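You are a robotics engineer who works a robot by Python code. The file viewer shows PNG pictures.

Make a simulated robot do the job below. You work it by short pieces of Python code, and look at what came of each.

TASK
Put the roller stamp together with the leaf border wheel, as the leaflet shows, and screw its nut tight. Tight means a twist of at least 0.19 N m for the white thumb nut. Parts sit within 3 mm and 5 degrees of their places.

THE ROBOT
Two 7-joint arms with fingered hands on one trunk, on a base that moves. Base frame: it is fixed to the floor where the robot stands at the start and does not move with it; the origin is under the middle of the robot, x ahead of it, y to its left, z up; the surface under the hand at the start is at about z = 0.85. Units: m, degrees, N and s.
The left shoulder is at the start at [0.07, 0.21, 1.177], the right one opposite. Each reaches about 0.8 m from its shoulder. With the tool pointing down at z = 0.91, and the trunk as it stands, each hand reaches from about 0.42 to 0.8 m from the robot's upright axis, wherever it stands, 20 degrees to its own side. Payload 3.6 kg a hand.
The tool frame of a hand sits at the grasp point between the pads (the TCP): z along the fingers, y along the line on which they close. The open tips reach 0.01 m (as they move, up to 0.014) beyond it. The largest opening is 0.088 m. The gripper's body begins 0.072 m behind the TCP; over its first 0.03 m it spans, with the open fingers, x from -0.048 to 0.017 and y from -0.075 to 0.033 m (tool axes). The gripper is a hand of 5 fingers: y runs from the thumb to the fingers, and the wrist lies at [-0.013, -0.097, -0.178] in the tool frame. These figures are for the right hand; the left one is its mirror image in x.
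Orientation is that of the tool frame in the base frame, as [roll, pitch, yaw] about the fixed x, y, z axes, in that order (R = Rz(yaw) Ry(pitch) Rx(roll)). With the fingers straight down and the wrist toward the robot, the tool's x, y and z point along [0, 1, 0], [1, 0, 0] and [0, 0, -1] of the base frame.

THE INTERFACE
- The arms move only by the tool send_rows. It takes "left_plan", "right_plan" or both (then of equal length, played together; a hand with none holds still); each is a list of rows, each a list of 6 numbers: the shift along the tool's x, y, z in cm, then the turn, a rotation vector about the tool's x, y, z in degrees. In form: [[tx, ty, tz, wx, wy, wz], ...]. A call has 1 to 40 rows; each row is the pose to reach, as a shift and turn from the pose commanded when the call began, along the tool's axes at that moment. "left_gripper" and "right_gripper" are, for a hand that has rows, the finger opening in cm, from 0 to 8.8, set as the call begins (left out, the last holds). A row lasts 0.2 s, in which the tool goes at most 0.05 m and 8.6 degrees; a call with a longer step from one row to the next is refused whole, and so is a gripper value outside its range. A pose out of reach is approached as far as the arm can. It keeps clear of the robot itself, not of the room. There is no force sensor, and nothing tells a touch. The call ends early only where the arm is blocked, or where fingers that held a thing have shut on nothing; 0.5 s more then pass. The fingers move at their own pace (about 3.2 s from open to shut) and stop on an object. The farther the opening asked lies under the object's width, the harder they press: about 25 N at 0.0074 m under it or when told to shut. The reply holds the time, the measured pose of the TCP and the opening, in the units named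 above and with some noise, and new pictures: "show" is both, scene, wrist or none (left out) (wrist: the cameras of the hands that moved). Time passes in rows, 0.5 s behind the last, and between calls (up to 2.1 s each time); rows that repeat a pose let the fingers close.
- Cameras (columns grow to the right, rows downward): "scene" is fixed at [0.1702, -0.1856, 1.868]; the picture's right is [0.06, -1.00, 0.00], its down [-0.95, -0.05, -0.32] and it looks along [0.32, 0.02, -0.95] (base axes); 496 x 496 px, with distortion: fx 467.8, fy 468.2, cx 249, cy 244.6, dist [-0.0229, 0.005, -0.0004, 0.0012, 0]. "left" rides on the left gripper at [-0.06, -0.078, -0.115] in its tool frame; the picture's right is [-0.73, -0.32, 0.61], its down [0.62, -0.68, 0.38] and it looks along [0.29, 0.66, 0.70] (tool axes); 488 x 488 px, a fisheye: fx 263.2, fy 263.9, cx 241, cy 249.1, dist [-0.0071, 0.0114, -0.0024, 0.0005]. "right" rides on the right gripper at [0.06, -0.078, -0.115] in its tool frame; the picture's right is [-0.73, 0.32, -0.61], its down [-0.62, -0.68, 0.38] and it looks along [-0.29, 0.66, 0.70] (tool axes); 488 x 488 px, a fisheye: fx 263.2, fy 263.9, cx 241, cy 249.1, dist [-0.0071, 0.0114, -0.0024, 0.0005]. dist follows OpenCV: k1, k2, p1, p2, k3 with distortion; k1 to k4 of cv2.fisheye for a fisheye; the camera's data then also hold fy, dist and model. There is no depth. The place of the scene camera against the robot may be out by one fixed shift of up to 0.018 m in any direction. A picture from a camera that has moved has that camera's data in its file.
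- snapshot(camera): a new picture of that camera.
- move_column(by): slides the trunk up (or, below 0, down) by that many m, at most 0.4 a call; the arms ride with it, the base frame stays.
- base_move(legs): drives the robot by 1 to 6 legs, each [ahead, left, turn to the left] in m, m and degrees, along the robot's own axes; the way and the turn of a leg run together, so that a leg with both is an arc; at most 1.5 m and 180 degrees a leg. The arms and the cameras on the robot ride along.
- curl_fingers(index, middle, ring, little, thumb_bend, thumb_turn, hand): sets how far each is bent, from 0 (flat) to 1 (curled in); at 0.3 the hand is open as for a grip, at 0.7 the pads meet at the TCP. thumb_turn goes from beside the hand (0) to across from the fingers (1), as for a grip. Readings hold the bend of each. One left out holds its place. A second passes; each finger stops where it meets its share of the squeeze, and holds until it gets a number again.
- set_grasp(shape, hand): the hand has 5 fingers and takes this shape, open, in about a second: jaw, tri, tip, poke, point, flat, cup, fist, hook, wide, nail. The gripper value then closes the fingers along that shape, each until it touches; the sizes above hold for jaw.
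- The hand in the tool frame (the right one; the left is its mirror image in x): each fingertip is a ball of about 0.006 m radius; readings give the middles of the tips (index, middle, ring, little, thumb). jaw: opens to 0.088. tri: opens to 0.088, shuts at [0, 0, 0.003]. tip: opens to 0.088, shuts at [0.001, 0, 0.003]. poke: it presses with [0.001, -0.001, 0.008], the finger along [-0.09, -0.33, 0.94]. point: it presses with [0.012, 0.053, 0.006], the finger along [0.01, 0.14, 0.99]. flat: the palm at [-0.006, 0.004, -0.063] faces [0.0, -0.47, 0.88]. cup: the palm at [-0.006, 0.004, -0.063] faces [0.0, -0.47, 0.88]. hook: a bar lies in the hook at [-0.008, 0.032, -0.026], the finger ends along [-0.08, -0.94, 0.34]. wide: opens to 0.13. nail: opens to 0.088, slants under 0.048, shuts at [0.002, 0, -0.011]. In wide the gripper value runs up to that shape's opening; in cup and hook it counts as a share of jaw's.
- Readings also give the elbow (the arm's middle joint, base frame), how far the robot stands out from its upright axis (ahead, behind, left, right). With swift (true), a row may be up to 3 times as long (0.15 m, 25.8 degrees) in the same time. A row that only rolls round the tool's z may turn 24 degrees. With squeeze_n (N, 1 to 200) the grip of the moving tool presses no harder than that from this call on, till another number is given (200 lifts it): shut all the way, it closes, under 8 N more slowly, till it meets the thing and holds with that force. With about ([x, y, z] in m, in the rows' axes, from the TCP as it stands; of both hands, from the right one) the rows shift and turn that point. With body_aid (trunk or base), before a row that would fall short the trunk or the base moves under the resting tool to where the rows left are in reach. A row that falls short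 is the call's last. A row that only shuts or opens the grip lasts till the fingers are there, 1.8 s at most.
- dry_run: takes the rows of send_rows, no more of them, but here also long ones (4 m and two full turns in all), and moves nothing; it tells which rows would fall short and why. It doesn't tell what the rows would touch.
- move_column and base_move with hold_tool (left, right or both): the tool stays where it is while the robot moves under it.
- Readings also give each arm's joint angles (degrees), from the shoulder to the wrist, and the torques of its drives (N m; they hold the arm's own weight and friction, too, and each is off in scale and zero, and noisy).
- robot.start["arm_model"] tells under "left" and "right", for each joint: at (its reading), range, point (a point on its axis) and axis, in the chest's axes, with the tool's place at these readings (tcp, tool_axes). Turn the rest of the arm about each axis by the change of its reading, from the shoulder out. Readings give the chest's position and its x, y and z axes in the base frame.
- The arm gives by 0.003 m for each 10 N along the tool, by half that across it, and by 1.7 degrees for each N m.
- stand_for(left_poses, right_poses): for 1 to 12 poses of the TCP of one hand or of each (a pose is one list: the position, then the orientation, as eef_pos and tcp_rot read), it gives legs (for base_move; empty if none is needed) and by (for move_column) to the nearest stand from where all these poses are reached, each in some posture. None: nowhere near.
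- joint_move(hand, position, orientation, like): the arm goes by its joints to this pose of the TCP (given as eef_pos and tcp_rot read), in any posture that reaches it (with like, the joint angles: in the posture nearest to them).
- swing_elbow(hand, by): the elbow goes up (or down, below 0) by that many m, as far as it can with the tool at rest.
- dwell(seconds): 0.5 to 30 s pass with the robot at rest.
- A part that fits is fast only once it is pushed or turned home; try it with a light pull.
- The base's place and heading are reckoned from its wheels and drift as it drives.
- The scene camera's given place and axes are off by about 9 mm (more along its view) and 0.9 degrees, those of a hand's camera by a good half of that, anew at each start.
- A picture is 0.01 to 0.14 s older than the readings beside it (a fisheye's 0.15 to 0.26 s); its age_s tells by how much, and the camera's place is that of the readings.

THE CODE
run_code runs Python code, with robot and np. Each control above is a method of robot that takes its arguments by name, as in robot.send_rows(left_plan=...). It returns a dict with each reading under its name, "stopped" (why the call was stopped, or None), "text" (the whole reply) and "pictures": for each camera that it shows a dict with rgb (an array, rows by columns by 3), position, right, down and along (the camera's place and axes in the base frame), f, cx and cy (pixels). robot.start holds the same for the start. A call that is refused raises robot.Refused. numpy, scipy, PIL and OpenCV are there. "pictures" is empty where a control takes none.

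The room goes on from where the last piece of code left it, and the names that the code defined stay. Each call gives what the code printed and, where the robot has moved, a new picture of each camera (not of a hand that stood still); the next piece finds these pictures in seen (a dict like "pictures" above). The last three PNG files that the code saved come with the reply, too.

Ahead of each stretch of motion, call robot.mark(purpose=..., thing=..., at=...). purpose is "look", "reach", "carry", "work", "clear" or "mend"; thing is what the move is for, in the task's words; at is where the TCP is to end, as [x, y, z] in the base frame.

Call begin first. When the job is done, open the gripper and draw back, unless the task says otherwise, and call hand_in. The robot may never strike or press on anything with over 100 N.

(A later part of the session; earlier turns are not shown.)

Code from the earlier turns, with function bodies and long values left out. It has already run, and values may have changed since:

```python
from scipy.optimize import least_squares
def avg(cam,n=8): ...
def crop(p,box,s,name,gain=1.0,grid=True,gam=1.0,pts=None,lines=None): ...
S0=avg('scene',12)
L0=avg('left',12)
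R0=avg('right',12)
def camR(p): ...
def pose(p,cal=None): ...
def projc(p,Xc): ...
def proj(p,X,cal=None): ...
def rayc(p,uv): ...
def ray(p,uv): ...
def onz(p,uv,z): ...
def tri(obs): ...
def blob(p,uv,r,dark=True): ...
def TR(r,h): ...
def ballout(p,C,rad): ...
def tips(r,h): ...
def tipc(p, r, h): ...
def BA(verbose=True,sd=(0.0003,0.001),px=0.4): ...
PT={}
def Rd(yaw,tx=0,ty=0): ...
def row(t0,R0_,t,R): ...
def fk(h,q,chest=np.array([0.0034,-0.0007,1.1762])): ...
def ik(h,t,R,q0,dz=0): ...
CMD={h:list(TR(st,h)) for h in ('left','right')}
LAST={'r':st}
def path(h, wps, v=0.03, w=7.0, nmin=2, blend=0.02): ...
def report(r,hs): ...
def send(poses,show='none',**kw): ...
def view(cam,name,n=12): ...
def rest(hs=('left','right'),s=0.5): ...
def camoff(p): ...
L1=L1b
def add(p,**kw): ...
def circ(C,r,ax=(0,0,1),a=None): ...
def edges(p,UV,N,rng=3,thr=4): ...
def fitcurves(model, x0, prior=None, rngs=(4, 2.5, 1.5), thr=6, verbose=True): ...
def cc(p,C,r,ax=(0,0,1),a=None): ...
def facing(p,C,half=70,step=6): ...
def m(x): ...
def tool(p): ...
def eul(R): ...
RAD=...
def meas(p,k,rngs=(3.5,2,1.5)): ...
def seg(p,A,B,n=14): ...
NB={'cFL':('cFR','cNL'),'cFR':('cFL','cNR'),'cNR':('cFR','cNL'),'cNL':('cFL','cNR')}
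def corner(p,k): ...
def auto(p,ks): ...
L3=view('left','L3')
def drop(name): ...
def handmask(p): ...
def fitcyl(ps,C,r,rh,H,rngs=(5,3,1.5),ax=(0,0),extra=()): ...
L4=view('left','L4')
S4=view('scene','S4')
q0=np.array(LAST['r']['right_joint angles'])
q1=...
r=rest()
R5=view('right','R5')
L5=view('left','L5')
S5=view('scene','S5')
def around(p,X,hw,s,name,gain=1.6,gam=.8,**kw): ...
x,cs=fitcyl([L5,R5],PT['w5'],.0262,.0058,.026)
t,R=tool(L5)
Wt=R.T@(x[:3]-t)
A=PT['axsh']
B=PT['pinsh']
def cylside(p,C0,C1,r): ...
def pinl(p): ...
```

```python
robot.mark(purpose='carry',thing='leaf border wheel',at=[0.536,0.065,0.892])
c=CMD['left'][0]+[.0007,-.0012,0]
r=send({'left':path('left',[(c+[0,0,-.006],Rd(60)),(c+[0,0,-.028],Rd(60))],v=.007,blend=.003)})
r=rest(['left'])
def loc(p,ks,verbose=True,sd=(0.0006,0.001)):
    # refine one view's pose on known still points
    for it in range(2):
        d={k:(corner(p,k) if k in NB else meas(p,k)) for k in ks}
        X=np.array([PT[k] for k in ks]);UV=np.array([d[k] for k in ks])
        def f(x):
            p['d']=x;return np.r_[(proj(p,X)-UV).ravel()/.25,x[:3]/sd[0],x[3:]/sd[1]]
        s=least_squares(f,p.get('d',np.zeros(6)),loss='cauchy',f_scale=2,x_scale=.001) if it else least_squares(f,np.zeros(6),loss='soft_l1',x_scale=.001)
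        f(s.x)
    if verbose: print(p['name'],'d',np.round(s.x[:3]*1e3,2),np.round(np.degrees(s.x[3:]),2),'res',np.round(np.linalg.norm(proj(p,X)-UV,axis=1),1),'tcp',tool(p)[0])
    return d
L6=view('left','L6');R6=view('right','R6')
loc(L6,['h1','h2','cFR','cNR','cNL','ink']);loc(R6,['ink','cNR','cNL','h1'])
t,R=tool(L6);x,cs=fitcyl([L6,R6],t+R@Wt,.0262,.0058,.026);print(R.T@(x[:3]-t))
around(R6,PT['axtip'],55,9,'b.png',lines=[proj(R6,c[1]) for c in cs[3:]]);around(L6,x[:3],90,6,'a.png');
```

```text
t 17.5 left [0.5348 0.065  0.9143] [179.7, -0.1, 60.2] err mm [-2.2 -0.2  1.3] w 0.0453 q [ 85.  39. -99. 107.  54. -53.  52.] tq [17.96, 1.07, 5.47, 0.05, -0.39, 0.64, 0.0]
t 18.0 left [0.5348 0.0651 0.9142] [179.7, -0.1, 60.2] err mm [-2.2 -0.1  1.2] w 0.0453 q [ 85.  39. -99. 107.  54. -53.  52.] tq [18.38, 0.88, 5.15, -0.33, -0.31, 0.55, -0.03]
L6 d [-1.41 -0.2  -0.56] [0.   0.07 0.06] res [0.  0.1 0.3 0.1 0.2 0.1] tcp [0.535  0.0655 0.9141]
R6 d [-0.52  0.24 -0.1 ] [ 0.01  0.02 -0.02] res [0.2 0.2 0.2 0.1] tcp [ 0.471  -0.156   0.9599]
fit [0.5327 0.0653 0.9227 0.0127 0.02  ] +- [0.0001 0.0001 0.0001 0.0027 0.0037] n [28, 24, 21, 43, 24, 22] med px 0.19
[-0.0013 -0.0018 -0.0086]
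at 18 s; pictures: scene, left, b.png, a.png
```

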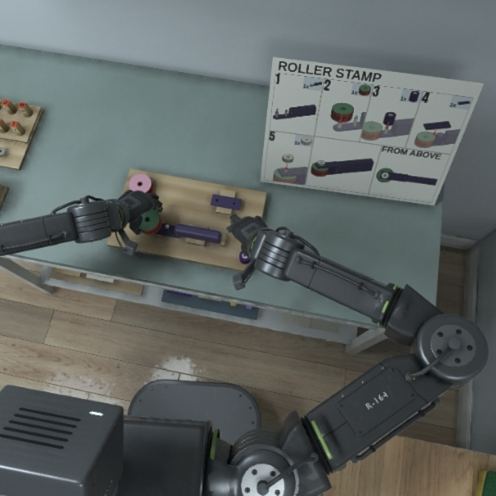

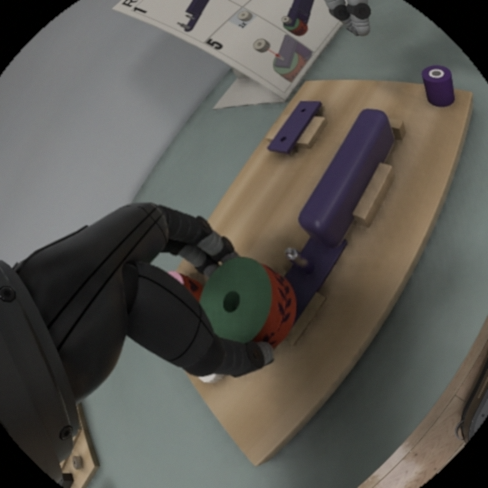

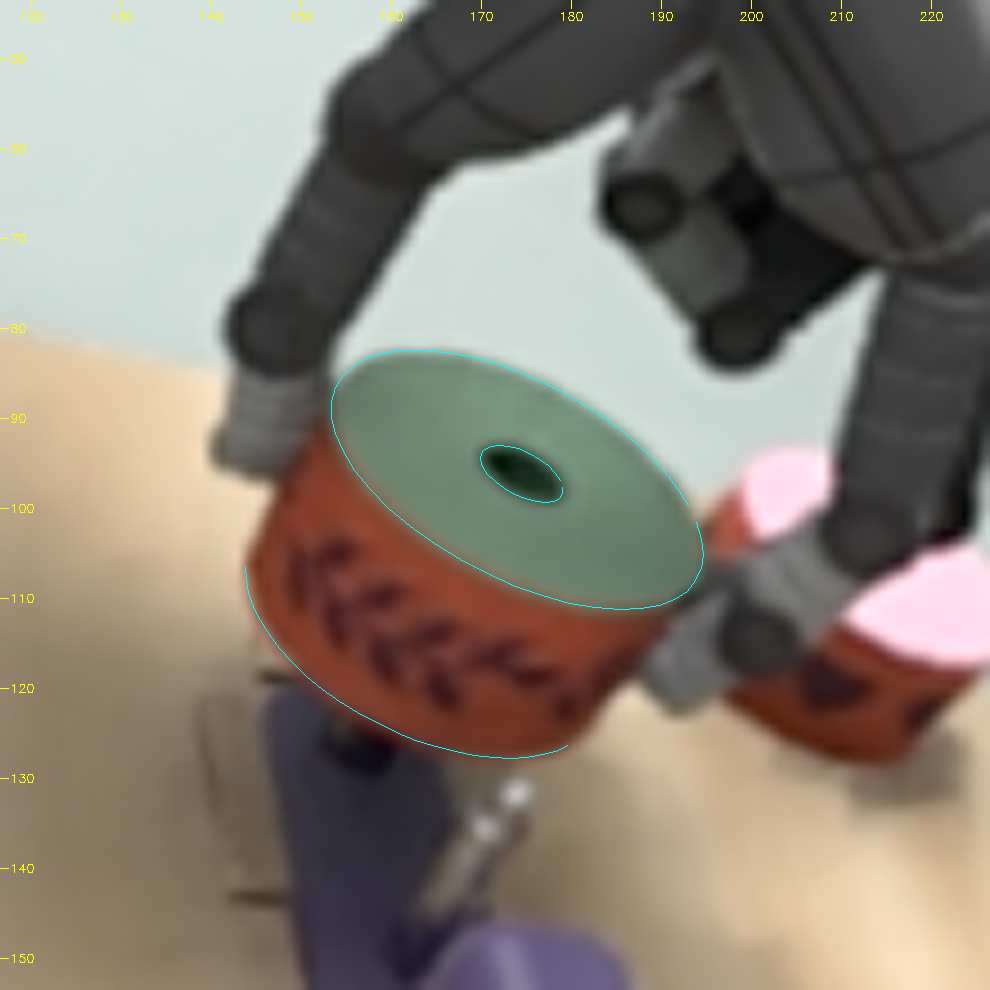

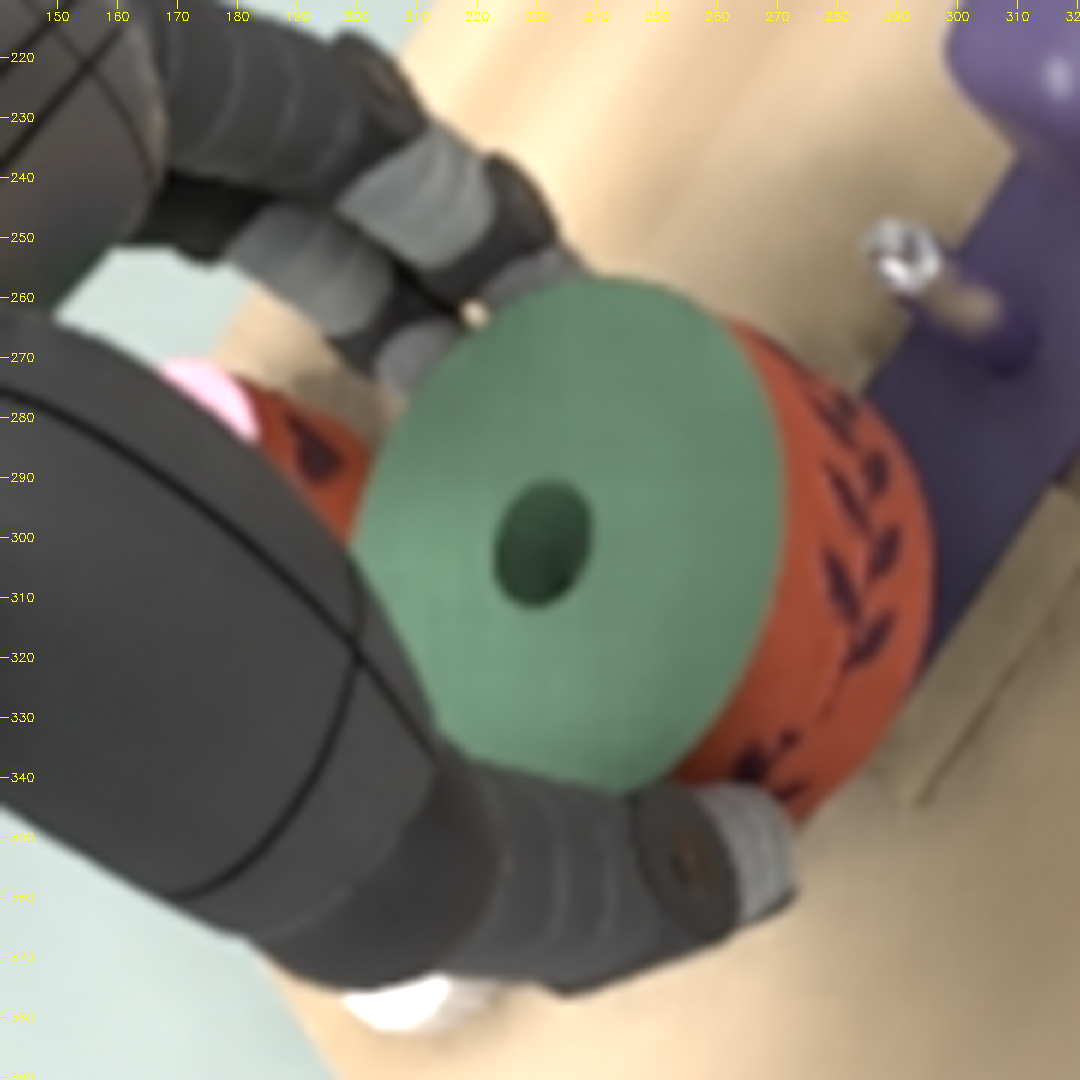

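```python
A=PT['axsh'];B=PT['pinsh']
def hframe(x0,y0,ang):
    u=np.array([-np.sin(ang),-np.cos(ang),0]);n=np.array([np.cos(ang),-np.sin(ang),0]);return np.array([x0,y0,0]),u,n
def m(x):
    o,u,n=hframe(x[0],A[1],x[1]);Z=np.array([0,0,x[2]])
    out=[seg(p,o+Z+n*x[3]+u*a,o+Z+n*x[3]+u*b) for p,a,b in ((L1,.0,.05),(L3,0,.05),(L0,.012,.035),(L4,.045,.055),(R5,.0,.02))]
    out+=[seg(p,o+Z-n*x[3]+u*a,o+Z-n*x[3]+u*b) for p,a,b in ((L1,.0,.055),(L3,0,.055))]
    return out
xb=fitcurves(m,[A[0],np.radians(7.3),.8745,.014],rngs=(3,2,1.5),thr=3);print(np.degrees(xb[1]))
c=CMD['left'][0]+[.0009,0,0]
dz=xb[2]-0.8967-0.0008;print(dz)
if -0.027<dz<-0.02:
    r=send({'left':path('left',[(c+[0,0,-.002],Rd(60)),(c+[0,0,dz],Rd(60))],v=.005,blend=.001)})
    r=rest(['left'])
    L7=view('left','L7');R7=view('right','R7')
    loc(L7,['h1','h2','cFR','cNR','cNL','ink']);loc(R7,['ink','cNR','cNL','h1'])
    t,R=tool(L7);x,cs=fitcyl([L7,R7],t+R@Wt,.0262,.0058,.026);print(R.T@(x[:3]-t))
    around(R7,PT['axsh'],55,9,'b.png',lines=[proj(R7,c[1]) for c in cs[3:]]);around(L7,x[:3],90,6,'a.png');
```

```text
fit [0.534  0.1337 0.8711 0.0147] +- [0.0001 0.0034 0.0003 0.0001] n [12, 13, 14, 14, 12, 13, 13] med px 0.33
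7.659976010910385
-0.026442765990722126
t 19.9 left [0.5367 0.0656 0.8906] [179.6, -0.1, 60.2] err mm [-1.2  0.4  4. ] w 0.0456 q [  82.   38. -100.  105.   50.  -51.   52.] tq [14.29, 0.89, 3.61, -0.81, -0.12, 0.18, -0.08]
t 20.4 left [0.5369 0.0656 0.8905] [179.6, -0.1, 60.2] err mm [-1.   0.4  3.9] w 0.0451 q [  82.   38. -100.  105.   50.  -51.   52.] tq [14.75, 0.95, 3.25, -0.82, -0.03, 0.03, -0.06]
L7 d [-0.22 -1.12 -0.08] [-0.08 -0.03  0.07] res [0.1 0.1 4.8 0.2 0.3 0.1] tcp [0.5358 0.0659 0.8899]
R7 d [-0.51  0.28 -0.05] [ 0.02  0.01 -0.02] res [0.2 0.2 0.2 0. ] tcp [ 0.4705 -0.1561  0.96  ]
fit [0.5333 0.0654 0.8992 0.004  0.0067] +- [0.0001 0.0001 0.0001 0.003  0.0049] n [30, 18, 18, 40, 20, 21] med px 0.23
[-0.0016 -0.0019 -0.0093]
at 20 s; pictures: scene, left, b.png, a.png
```

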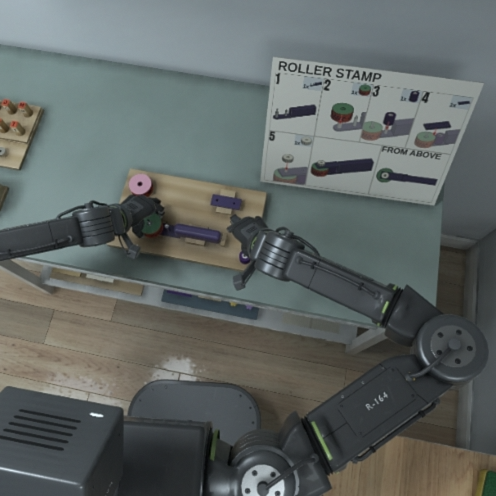

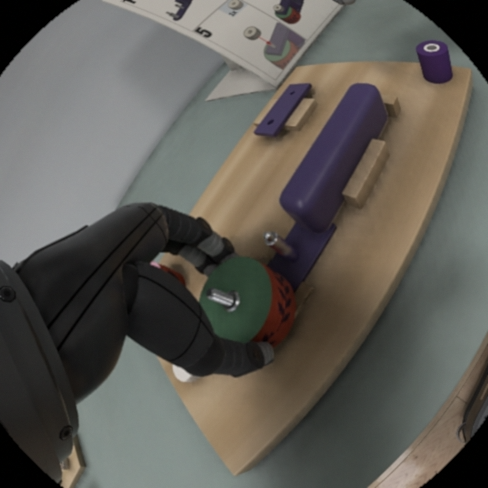

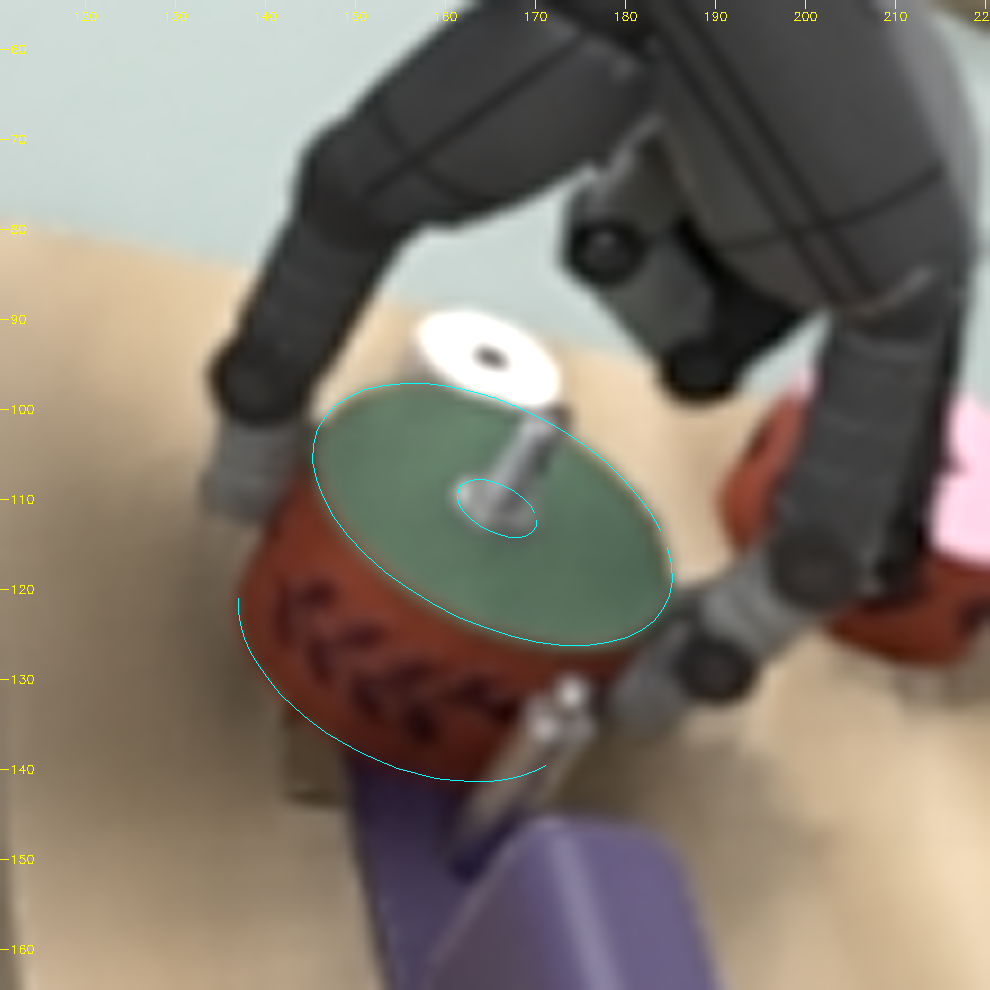

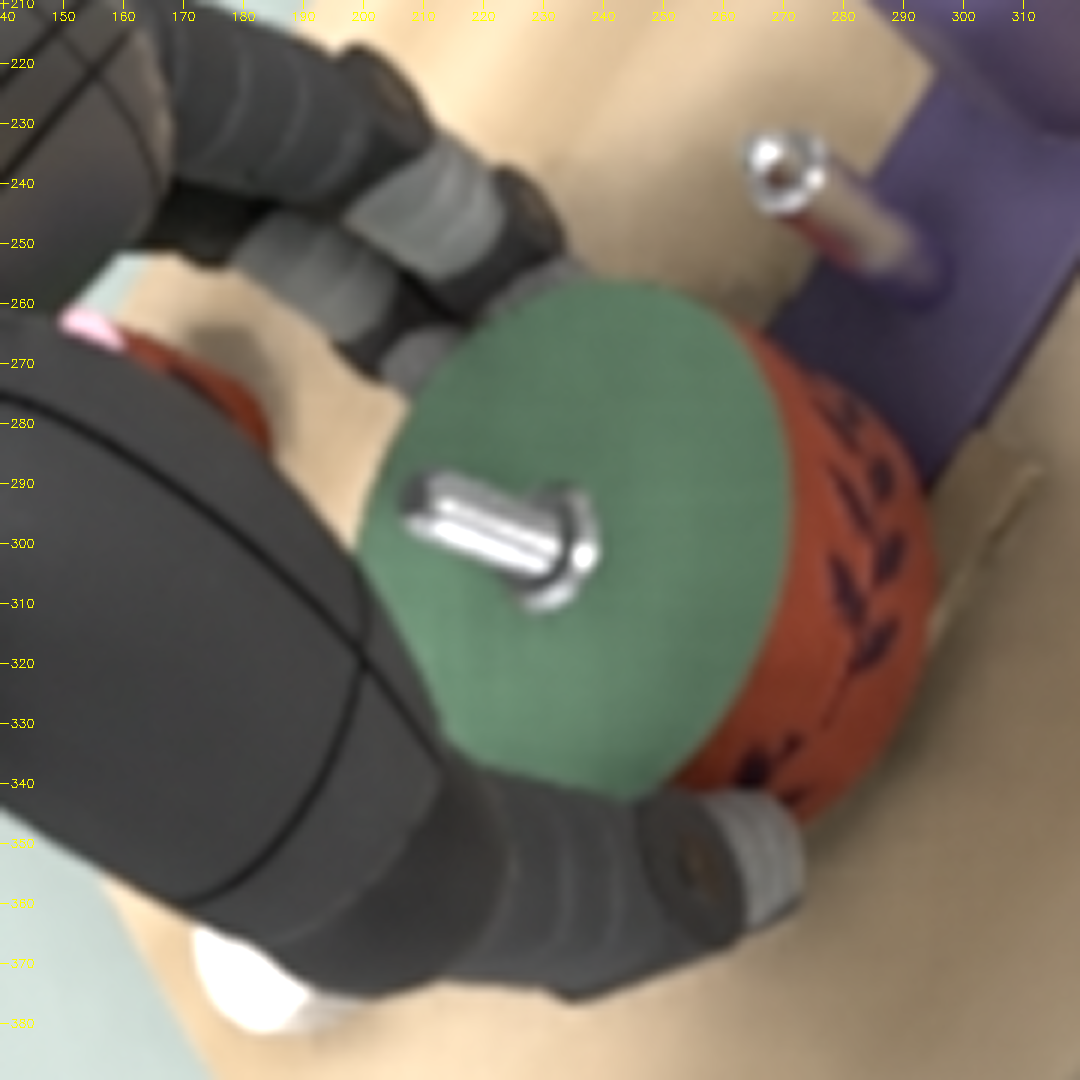

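```python
xi,cs=fitcyl([R7,L7],PT['ink'],.0129,.0038,.0265,extra=(.0068,),rngs=(2,1.5))
robot.mark(purpose='clear',thing='leaf border wheel',at=[0.61,0.18,0.928])
c=CMD['left'][0]
r=send({'left':[(c+[0,0,.001*min(i+1,2)],Rd(60)) for i in range(3)]},left_gripper=6.6)
print(r['left_fingertips'])
if r['left_width']>0.058:
    robot.mark(purpose='reach',thing='ink roller',at=[0.4717,-0.1563,0.890])
    c=CMD['left'][0]
    pl=path('left',[([c[0],c[1],0.95],Rd(60)),([0.595,0.16,0.95],Rd(38)),([0.61,0.18,0.928],Rd(35))],v=.022)
    pr=path('right',[([0.4722,-0.1563,0.92],Rd(115)),([0.4725,-0.1563,0.890],Rd(115))],v=.008)
    r=send({'left':pl,'right':pr},right_gripper=4.2)
    r=rest()
    L8=view('left','L8');R8=view('right','R8')
    crop(L8,(0,0,488,488),2.4,'a.png',1.4,grid=False,pts=proj(L8,np.array(list(PT.values()))))
    crop(R8,(0,0,488,488),2.4,'b.png',1.4,grid=False,pts=proj(R8,np.array(list(PT.values()))),lines=[ballout(R8,c,.006) for c in tips(r,'right')])
    print(r['right_fingertips'])
```

```text
fit [ 0.4716 -0.1564  0.8956 -0.0011  0.0091] +- [0.     0.0001 0.0001 0.0034 0.004 ] n [43, 24, 24, 30, 43, 17, 24, 30] med px 0.20
t 22.4 left [0.5356 0.0659 0.8882] [179.7, -0.1, 60.2] err mm [-2.3  0.7 -0.4] w 0.0655 q [  82.   38. -100.  105.   50.  -51.   52.] tq [18.5, 0.8, 5.41, -0.23, -0.38, 0.59, 0.01]
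[[-0.0082, 0.0389, 0.0035], [0.0068, 0.038, 0.0034], [0.0211, -0.0051, -0.0471], [0.031, -0.0065, -0.0518], [-0.0004, -0.0399, 0.0019]]
t 26.2 left [0.608  0.1803 0.9287] [-180.0, -0.1, 34.8] err mm [-2.   0.3  0.7] w 0.0654 q [ 83.  45. -92.  79. 103. -48. -28.] tq [20.88, 0.56, 5.14, -0.91, 0.14, 0.69, 0.01]
t 26.2 right [ 0.4739 -0.1556  0.8903] [-179.9, 0.0, 115.2] err mm [1.4 0.7 0.3] w 0.0405 q [  90.   57. -112.  123.   44.  -48.   61.] tq [10.4, -0.36, 5.84, 0.65, -0.3, 0.27, 0.07]
t 26.7 left [0.608  0.1802 0.9288] [-180.0, -0.1, 34.8] err mm [-2.   0.2  0.8] w 0.0654 q [ 83.  45. -92.  79. 103. -48. -28.] tq [19.85, 1.11, 5.43, -0.76, 0.22, 0.7, -0.03]
t 26.7 right [ 0.4738 -0.1556  0.8903] [-179.9, 0.0, 115.2] err mm [1.3 0.7 0.3] w 0.0405 q [  90.   57. -112.  123.   44.  -48.   61.] tq [10.35, -0.3, 5.95, 0.63, -0.27, 0.28, 0.07]
[[0.0071, 0.0272, 0.0039], [-0.0069, 0.0271, 0.0032], [-0.0214, -0.0062, -0.0457], [-0.031, -0.0062, -0.0517], [0.0003, -0.027, 0.0029]]
at 27 s; pictures: scene, right, left, a.png, b.png
```

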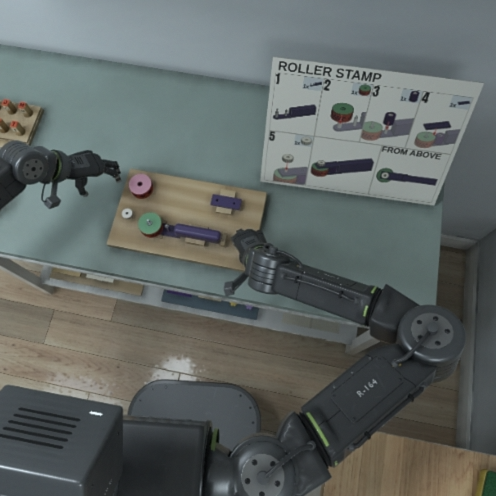

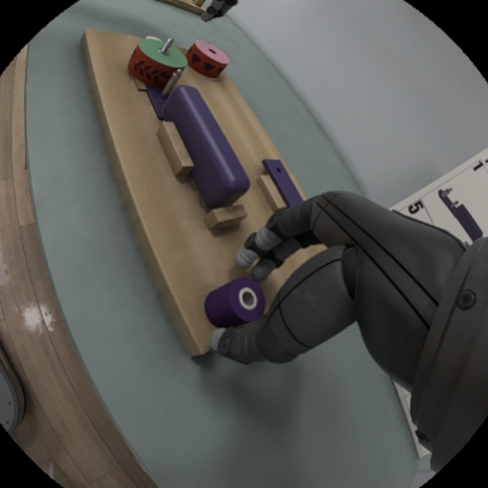

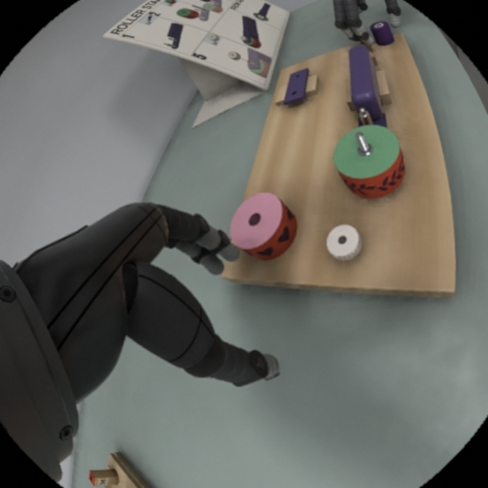

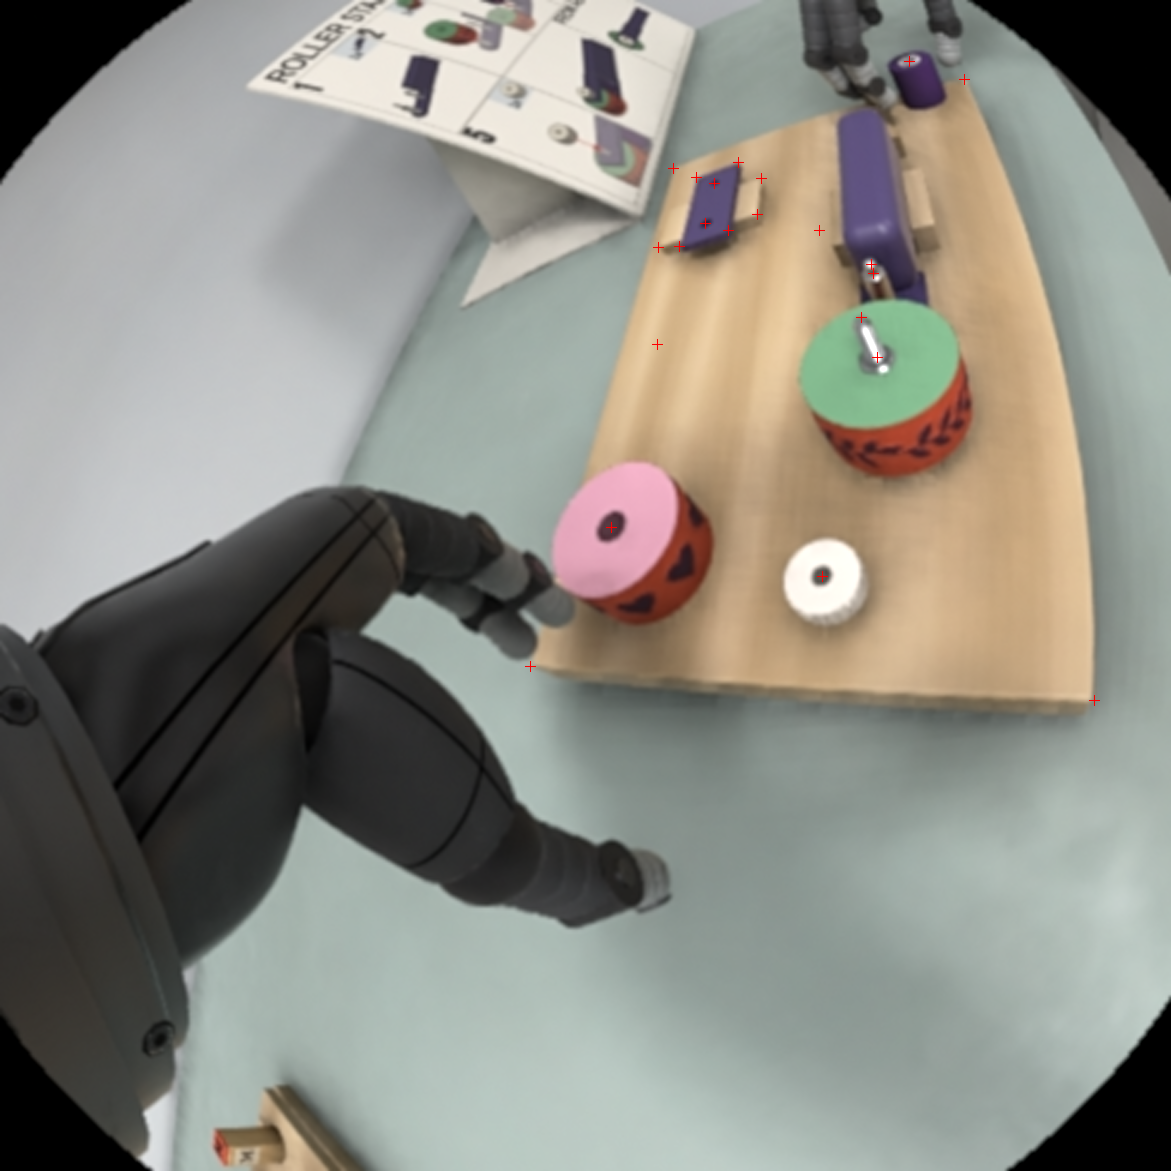

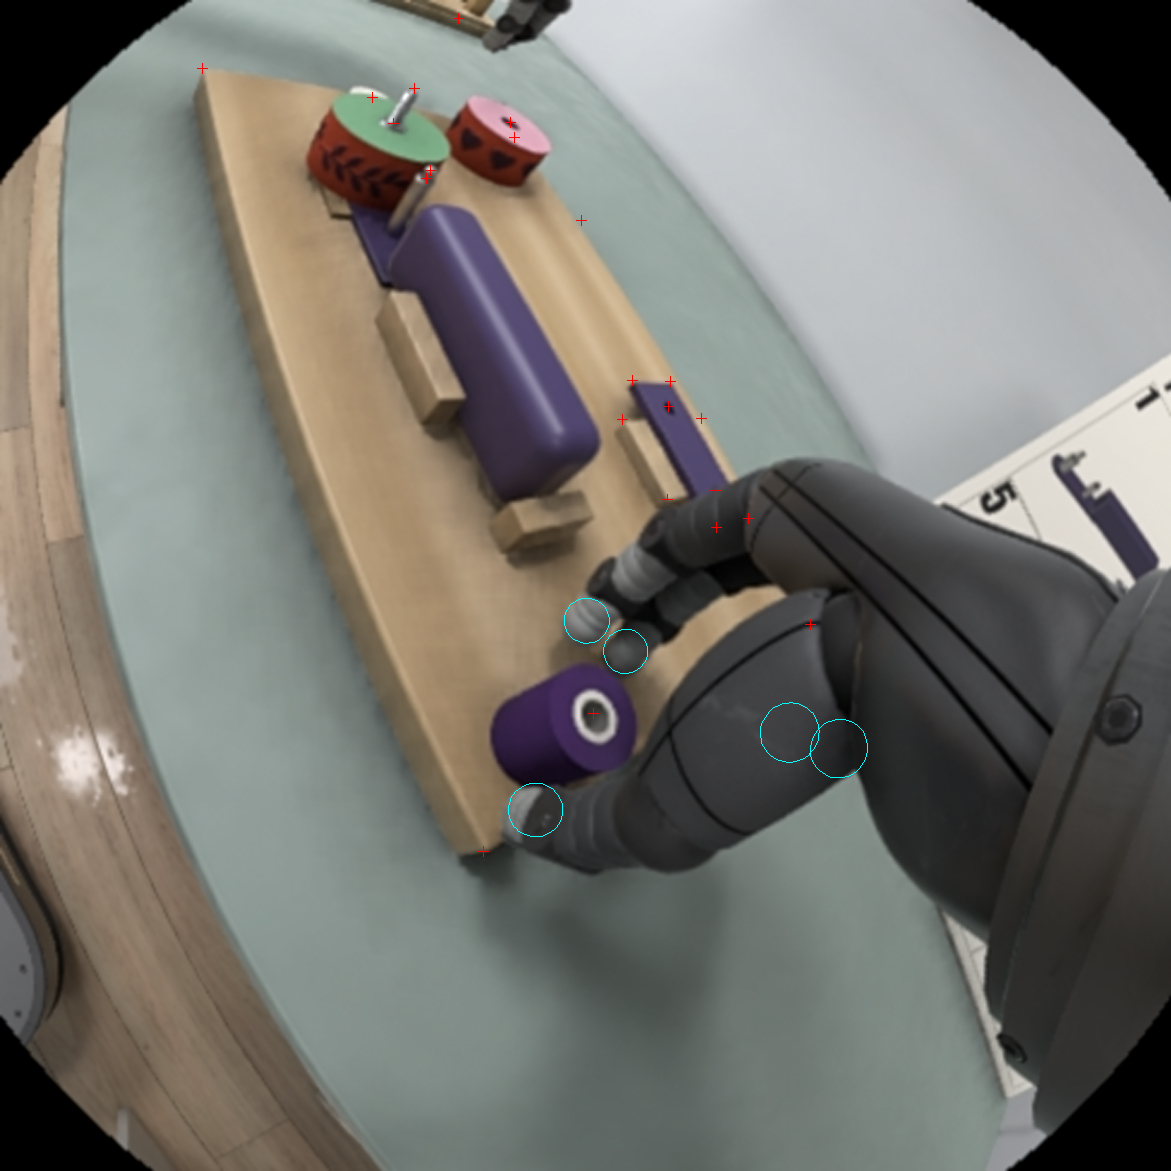

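```python
PT['wh']=np.array([.5334,.0653,.8993]);RAD['wh']=[.0262];RAD['ink']=[.0038,.0068]
S8=view('scene','S8')
auto(L8,['wh','pink','nut','cNL','h1'])
auto(R8,['wh','pink','ink','cNL','h1'])
auto(S8,['wh','pink','nut'])
auto(R7,['wh','ink','cNL','cNR','h1']);add(R7,nut=(164.9,94.2))
auto(L7,['wh','ink','cNL','cNR','h1','h2'])
BA(sd=(0.0006,0.001))
t,R=tool(R8);It=R.T@(PT['ink']-t);print(It,t)
```

```text
{'wh': [-1.1, 0.3], 'pink': [0.0, -0.1], 'nut': [-0.5, 0.0], 'cNL': [-0.9, 0.1], 'h1': [0.0, 0.0]}
{'wh': [0.7, 0.7], 'pink': [0.1, 0.3], 'ink': [0.9, 1.4], 'cNL': [0.2, 0.3], 'h1': [0.5, 0.9]}
{'wh': [-0.0, -0.1], 'pink': [-0.0, -0.0], 'nut': [-0.1, -0.1]}
{'wh': [-0.1, 0.1], 'ink': [0.1, 0.1], 'cNL': [-0.2, 0.0], 'cNR': [0.0, -0.2], 'h1': [0.0, 0.0]}
{'wh': [-0.3, 0.5], 'ink': [0.1, -0.1], 'cNL': [-0.3, -0.1], 'cNR': [0.2, -0.1], 'h1': [0.1, 0.0], 'h2': [0.0, 0.1]}
scene [  0.7   1.8 -22.4] [-0.04 -0.18 -0.22] +- [5.3 5.4 2.9] [0.29 0.28 0.14]
left [ 2.6 -3.4 -1.5] [-0.    0.19  0.14] +- [0.5 0.5 0.8] [0.11 0.12 0.09]
right [-1.1  1.  -0.7] [0.33 0.19 0.33] +- [0.5 0.7 0.8] [0.16 0.11 0.09]
pink [0.6319 0.1024 0.8952] [0.8 0.5 0.8] L1:0.2 L3:0.3 S0:0.1 L0:0.1 R0:0.2 R5:0.1 L8:0.2 R8:0.1 S8:0.1
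green [0.621  0.0182 0.8952] [0.8 0.5 0.8] L1:0.2 S0:0.1 L0:0.2 R0:0.2
nut [0.5619 0.1261 0.8814] [0.7 0.5 0.8] L1:0.1 S0:0.1 L0:0.1 L8:0.1 S8:0.1 R7:0.3
h1 [ 0.6073 -0.0814  0.8823] [0.7 0.4 0.7] S0:0.2 R0:0.1 L1:0.2 L3:0.1 L4:0.0 L0:0.3 L5:0.1 S5:0.2 R5:0.2 L8:0.2 R8:0.1 R7:0.2 L7:0.1
h2 [ 0.602  -0.1217  0.8823] [0.7 0.5 0.8] S0:0.1 L0:0.3 R0:0.1 L1:0.1 L3:0.1 L4:0.1 L5:0.0 S5:0.1 L7:0.1
ink [ 0.4718 -0.1564  0.8956] [0.6 0.5 0.8] S0:0.2 L4:0.1 R0:0.4 L5:0.0 R5:0.1 R8:0.1 R7:0.2 L7:0.1
cFL [0.6848 0.1405 0.8684] [1.  0.7 0.8] R0:0.3 S0:0.1 L0:0.1
cFR [ 0.641  -0.1969  0.8685] [0.9 0.7 0.8] L1:0.1 L3:0.2 L4:0.2 S0:0.1 L0:0.2 R0:0.2 L5:0.2
cNR [ 0.4423 -0.1716  0.8684] [0.7 0.5 0.8] S0:0.1 L4:0.1 R0:0.7 L5:0.1 R5:0.1 R7:0.2 L7:0.1
p1 [ 0.6225 -0.0696  0.8823] [0.8 0.5 0.8] S0:0.1 L0:0.6 R0:0.1 L1:0.2
p2 [ 0.6139 -0.1383  0.8823] [0.8 0.6 0.8] S0:0.2 L0:0.2 R0:0.6 L1:0.1
cNL [0.4869 0.1664 0.8684] [0.7 0.5 0.8] S0:0.3 L4:0.1 L0:0.2 L5:0.1 R5:0.1 L8:0.1 R8:0.0 R7:0.1 L7:0.3
axtip [0.5336 0.0649 0.9173] [0.7 0.6 1.3] S0:0.2 L1:0.2 L0:0.6
pintip [0.5283 0.0247 0.9039] [0.7 0.5 1.3] S0:0.3 L0:0.4 R0:0.3 L1:0.2
axsh [0.5339 0.0651 0.8998] [0.7 0.5 1.2] L0:0.2 L1:0.1
pinsh [0.5289 0.0249 0.8998] [0.6 0.4 1.2] L0:0.3 L1:0.1 L3:0.1
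p3 [ 0.5944 -0.0663  0.8823] [0.7 0.5 0.8] L1:0.2 L0:0.8 R0:0.2
p4 [ 0.5865 -0.1347  0.8823] [0.8 0.6 0.8] L1:0.2 L0:0.3 R0:0.1
b1 [ 0.6401 -0.0881  0.8766] [0.9 0.7 1.1] L1:0.1 L0:0.2
b2 [ 0.5805 -0.0799  0.8766] [0.8 0.5 1. ] L1:0.1 L0:0.2 R0:0.1
b3 [ 0.5762 -0.1158  0.8766] [0.8 0.6 1. ] L1:0.2 L0:0.3 R0:0.3
w5 [0.5333 0.0661 0.9509] [0.9 0.5 0.9] R5:0.1 L5:0.1 S5:0.2
wh [0.534  0.0654 0.8991] [0.7 0.5 0.7] L8:0.2 R8:0.1 S8:0.0 R7:0.1 L7:0.2
L0 [ 0.23 -0.04 -0.03] [ 0.01 -0.   -0.03]
R0 [ 0.28 -0.11  0.1 ] [-0.01 -0.02  0.02]
L1 [ 0.31 -0.17 -0.07] [-0.   -0.01 -0.02]
L3 [-0.5   0.92 -0.16] [0.02 0.01 0.04]
L4 [ 0.2  -0.23  0.07] [-0.01 -0.   -0.01]
R5 [-0.28 -0.01 -0.2 ] [ 0.    0.01 -0.01]
L5 [ 0.12 -0.21  0.24] [-0.    0.01 -0.02]
L8 [-0.22  0.26  0.03] [0.   0.   0.01]
R8 [0.04 0.61 0.02] [ 0.   -0.    0.01]
R7 [-0.27  0.08 -0.04] [ 0.02  0.01 -0.03]
L7 [ 0.06 -1.18  0.  ] [-0.03 -0.01  0.03]
[-0.0013 -0.0012 -0.006 ] [ 0.4723 -0.1547  0.8896]
at 27 s; pictures: none, as the robot has not moved
```

```python
c=CMD['right'][0]+[.0004,-.0012,0]
r=send({'right':[(c,Rd(115))]*5},right_gripper=1.2,squeeze_n=9)
r=rest(['right']);print(r['right_fingertips'])
R9=view('right','R9');loc(R9,['wh','pink','cNL','h1'])
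x,cs=fitcyl([R9],PT['ink'],.0129,.0038,.0265,extra=(.0068,),rngs=(4,2,1.5))
t,R=tool(R9);It=R.T@(x[:3]-t);print(It)
around(R9,PT['ink'],60,9,'a.png',gain=2,lines=[proj(R9,c[1]) for c in cs]);
```

```text
t 28.2 right [ 0.4735 -0.1577  0.8898] [-179.8, 0.0, 115.2] err mm [ 0.6 -0.2 -0.2] w 0.0207 q [  90.   57. -112.  123.   44.  -48.   61.] tq [10.46, -0.13, 5.83, 0.61, -0.28, 0.27, 0.06]
t 28.7 right [ 0.4735 -0.1577  0.8897] [-179.8, 0.0, 115.2] err mm [ 0.6 -0.2 -0.3] w 0.0207 q [  90.   57. -112.  123.   44.  -48.   61.] tq [10.41, -0.2, 5.9, 0.71, -0.3, 0.3, 0.06]
[[0.0076, 0.0162, 0.0026], [-0.0078, 0.0161, 0.0023], [-0.0206, -0.0053, -0.0546], [-0.0313, -0.0051, -0.0581], [0.0005, -0.0166, 0.0026]]
R9 d [0.73 0.22 0.04] [-0.   -0.02 -0.02] res [0.1 0.1 0.2 0.1] tcp [ 0.4723 -0.157   0.8894]
fit [ 0.4726 -0.1558  0.8975 -0.0023  0.0056] +- [0.0002 0.0001 0.0003 0.004  0.0051] n [35, 24, 20, 30] med px 0.28
[ 0.0009  0.0008 -0.0081]
at 29 s; pictures: scene, right, a.png
```

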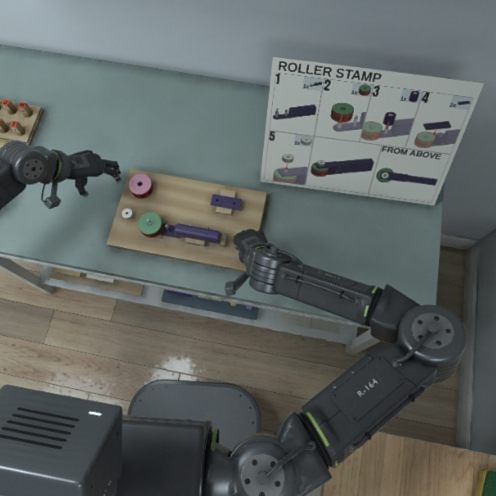

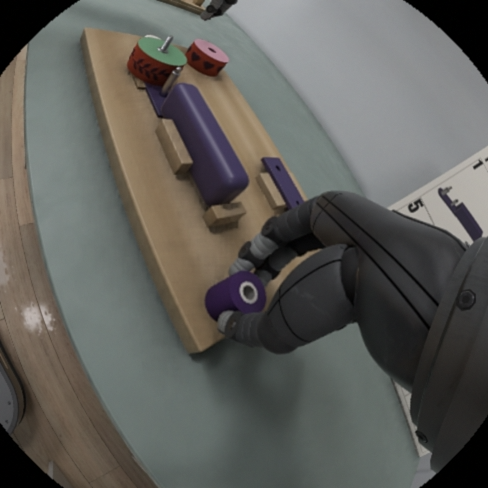

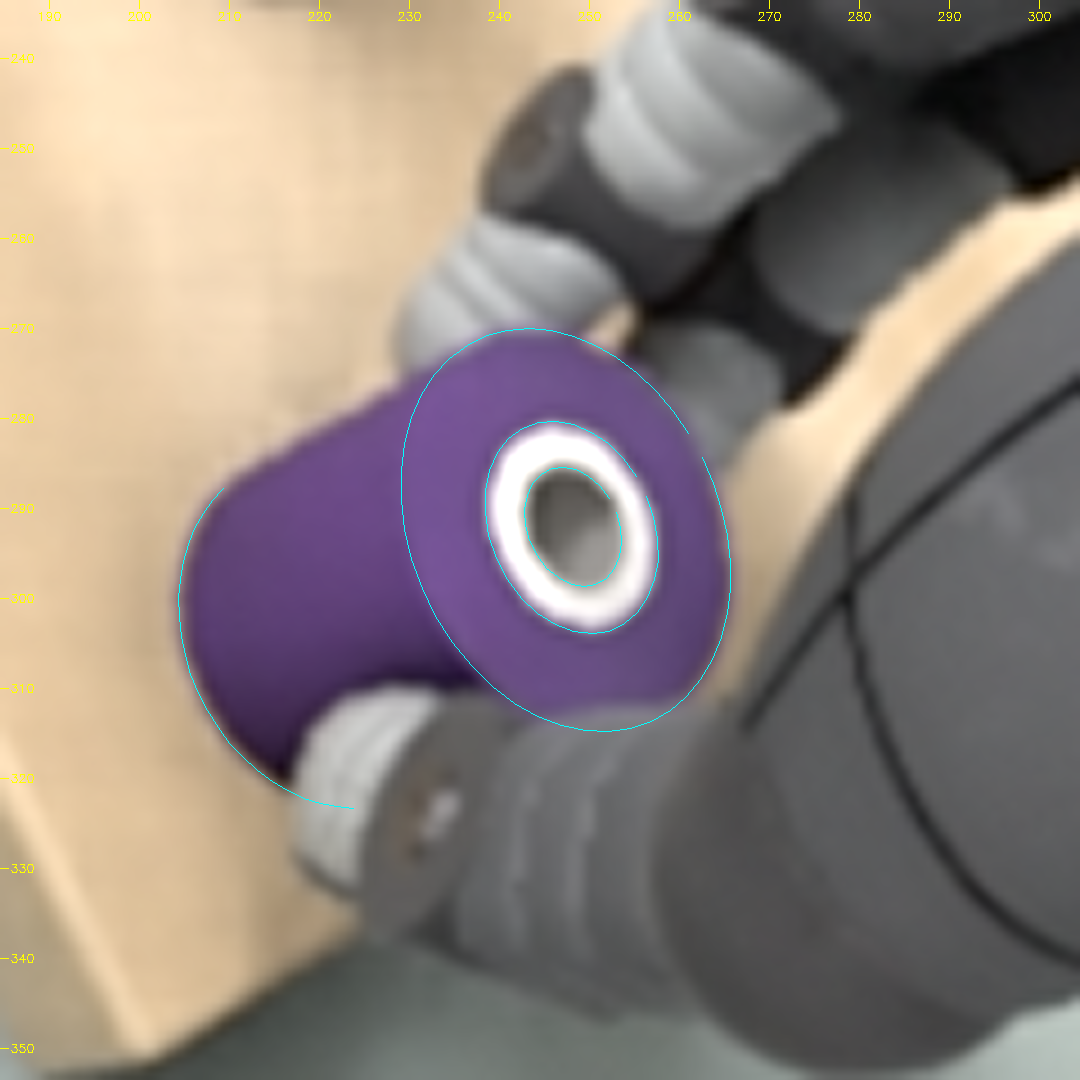

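```python
robot.mark(purpose='carry',thing='ink roller',at=[0.528,0.025,0.893])
c=CMD['right'][0]
pr=path('right',[([c[0],c[1],0.945],Rd(112)),([0.523,0.005,0.948],Rd(86)),([0.5278,0.0245,0.932],Rd(85))],v=.025,blend=.02)
print(robot.dry_run(right_plan=[row(*CMD['right'],t,R) for t,R in pr])['text'])
r=send({'right':pr});r=rest()
R10=view('right','R10');L10=view('left','L10');S10=view('scene','S10')
crop(R10,(0,0,488,488),2.4,'a.png',1.4,grid=False,pts=proj(R10,np.array(list(PT.values()))))
around(L10,PT['pintip'],55,10,'b.png');
```

```text
every row is in reach
right fingertips at the last pose, as now bent (base frame): [[0.544, 0.03, 0.929], [0.543, 0.016, 0.929], [0.521, 0.004, 0.986], [0.52, -0.006, 0.99], [0.512, 0.026, 0.93]]
t 32.5 right [0.5288 0.0261 0.9309] [180.0, 0.2, 85.3] err mm [ 1.   1.6 -1.1] w 0.0215 q [ 102.   11. -116.  100.   59.  -70.  105.] tq [14.41, 0.9, 5.69, -1.0, -0.48, -0.04, 0.02]
t 33.0 left [0.6078 0.1823 0.928 ] [-180.0, -0.1, 34.8] err mm [-2.2  2.3 -0. ] w 0.0654 q [ 83.  45. -92.  79. 103. -48. -28.] tq [20.2, 1.11, 5.31, -0.49, 0.19, 0.68, -0.02]
t 33.0 right [0.5289 0.0258 0.931 ] [180.0, 0.2, 85.3] err mm [ 1.1  1.3 -1. ] w 0.0215 q [ 102.   11. -116.  100.   59.  -70.  105.] tq [13.99, 0.23, 5.75, -1.33, -0.44, -0.09, 0.07]
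at 33 s; pictures: scene, right, a.png, b.png
```

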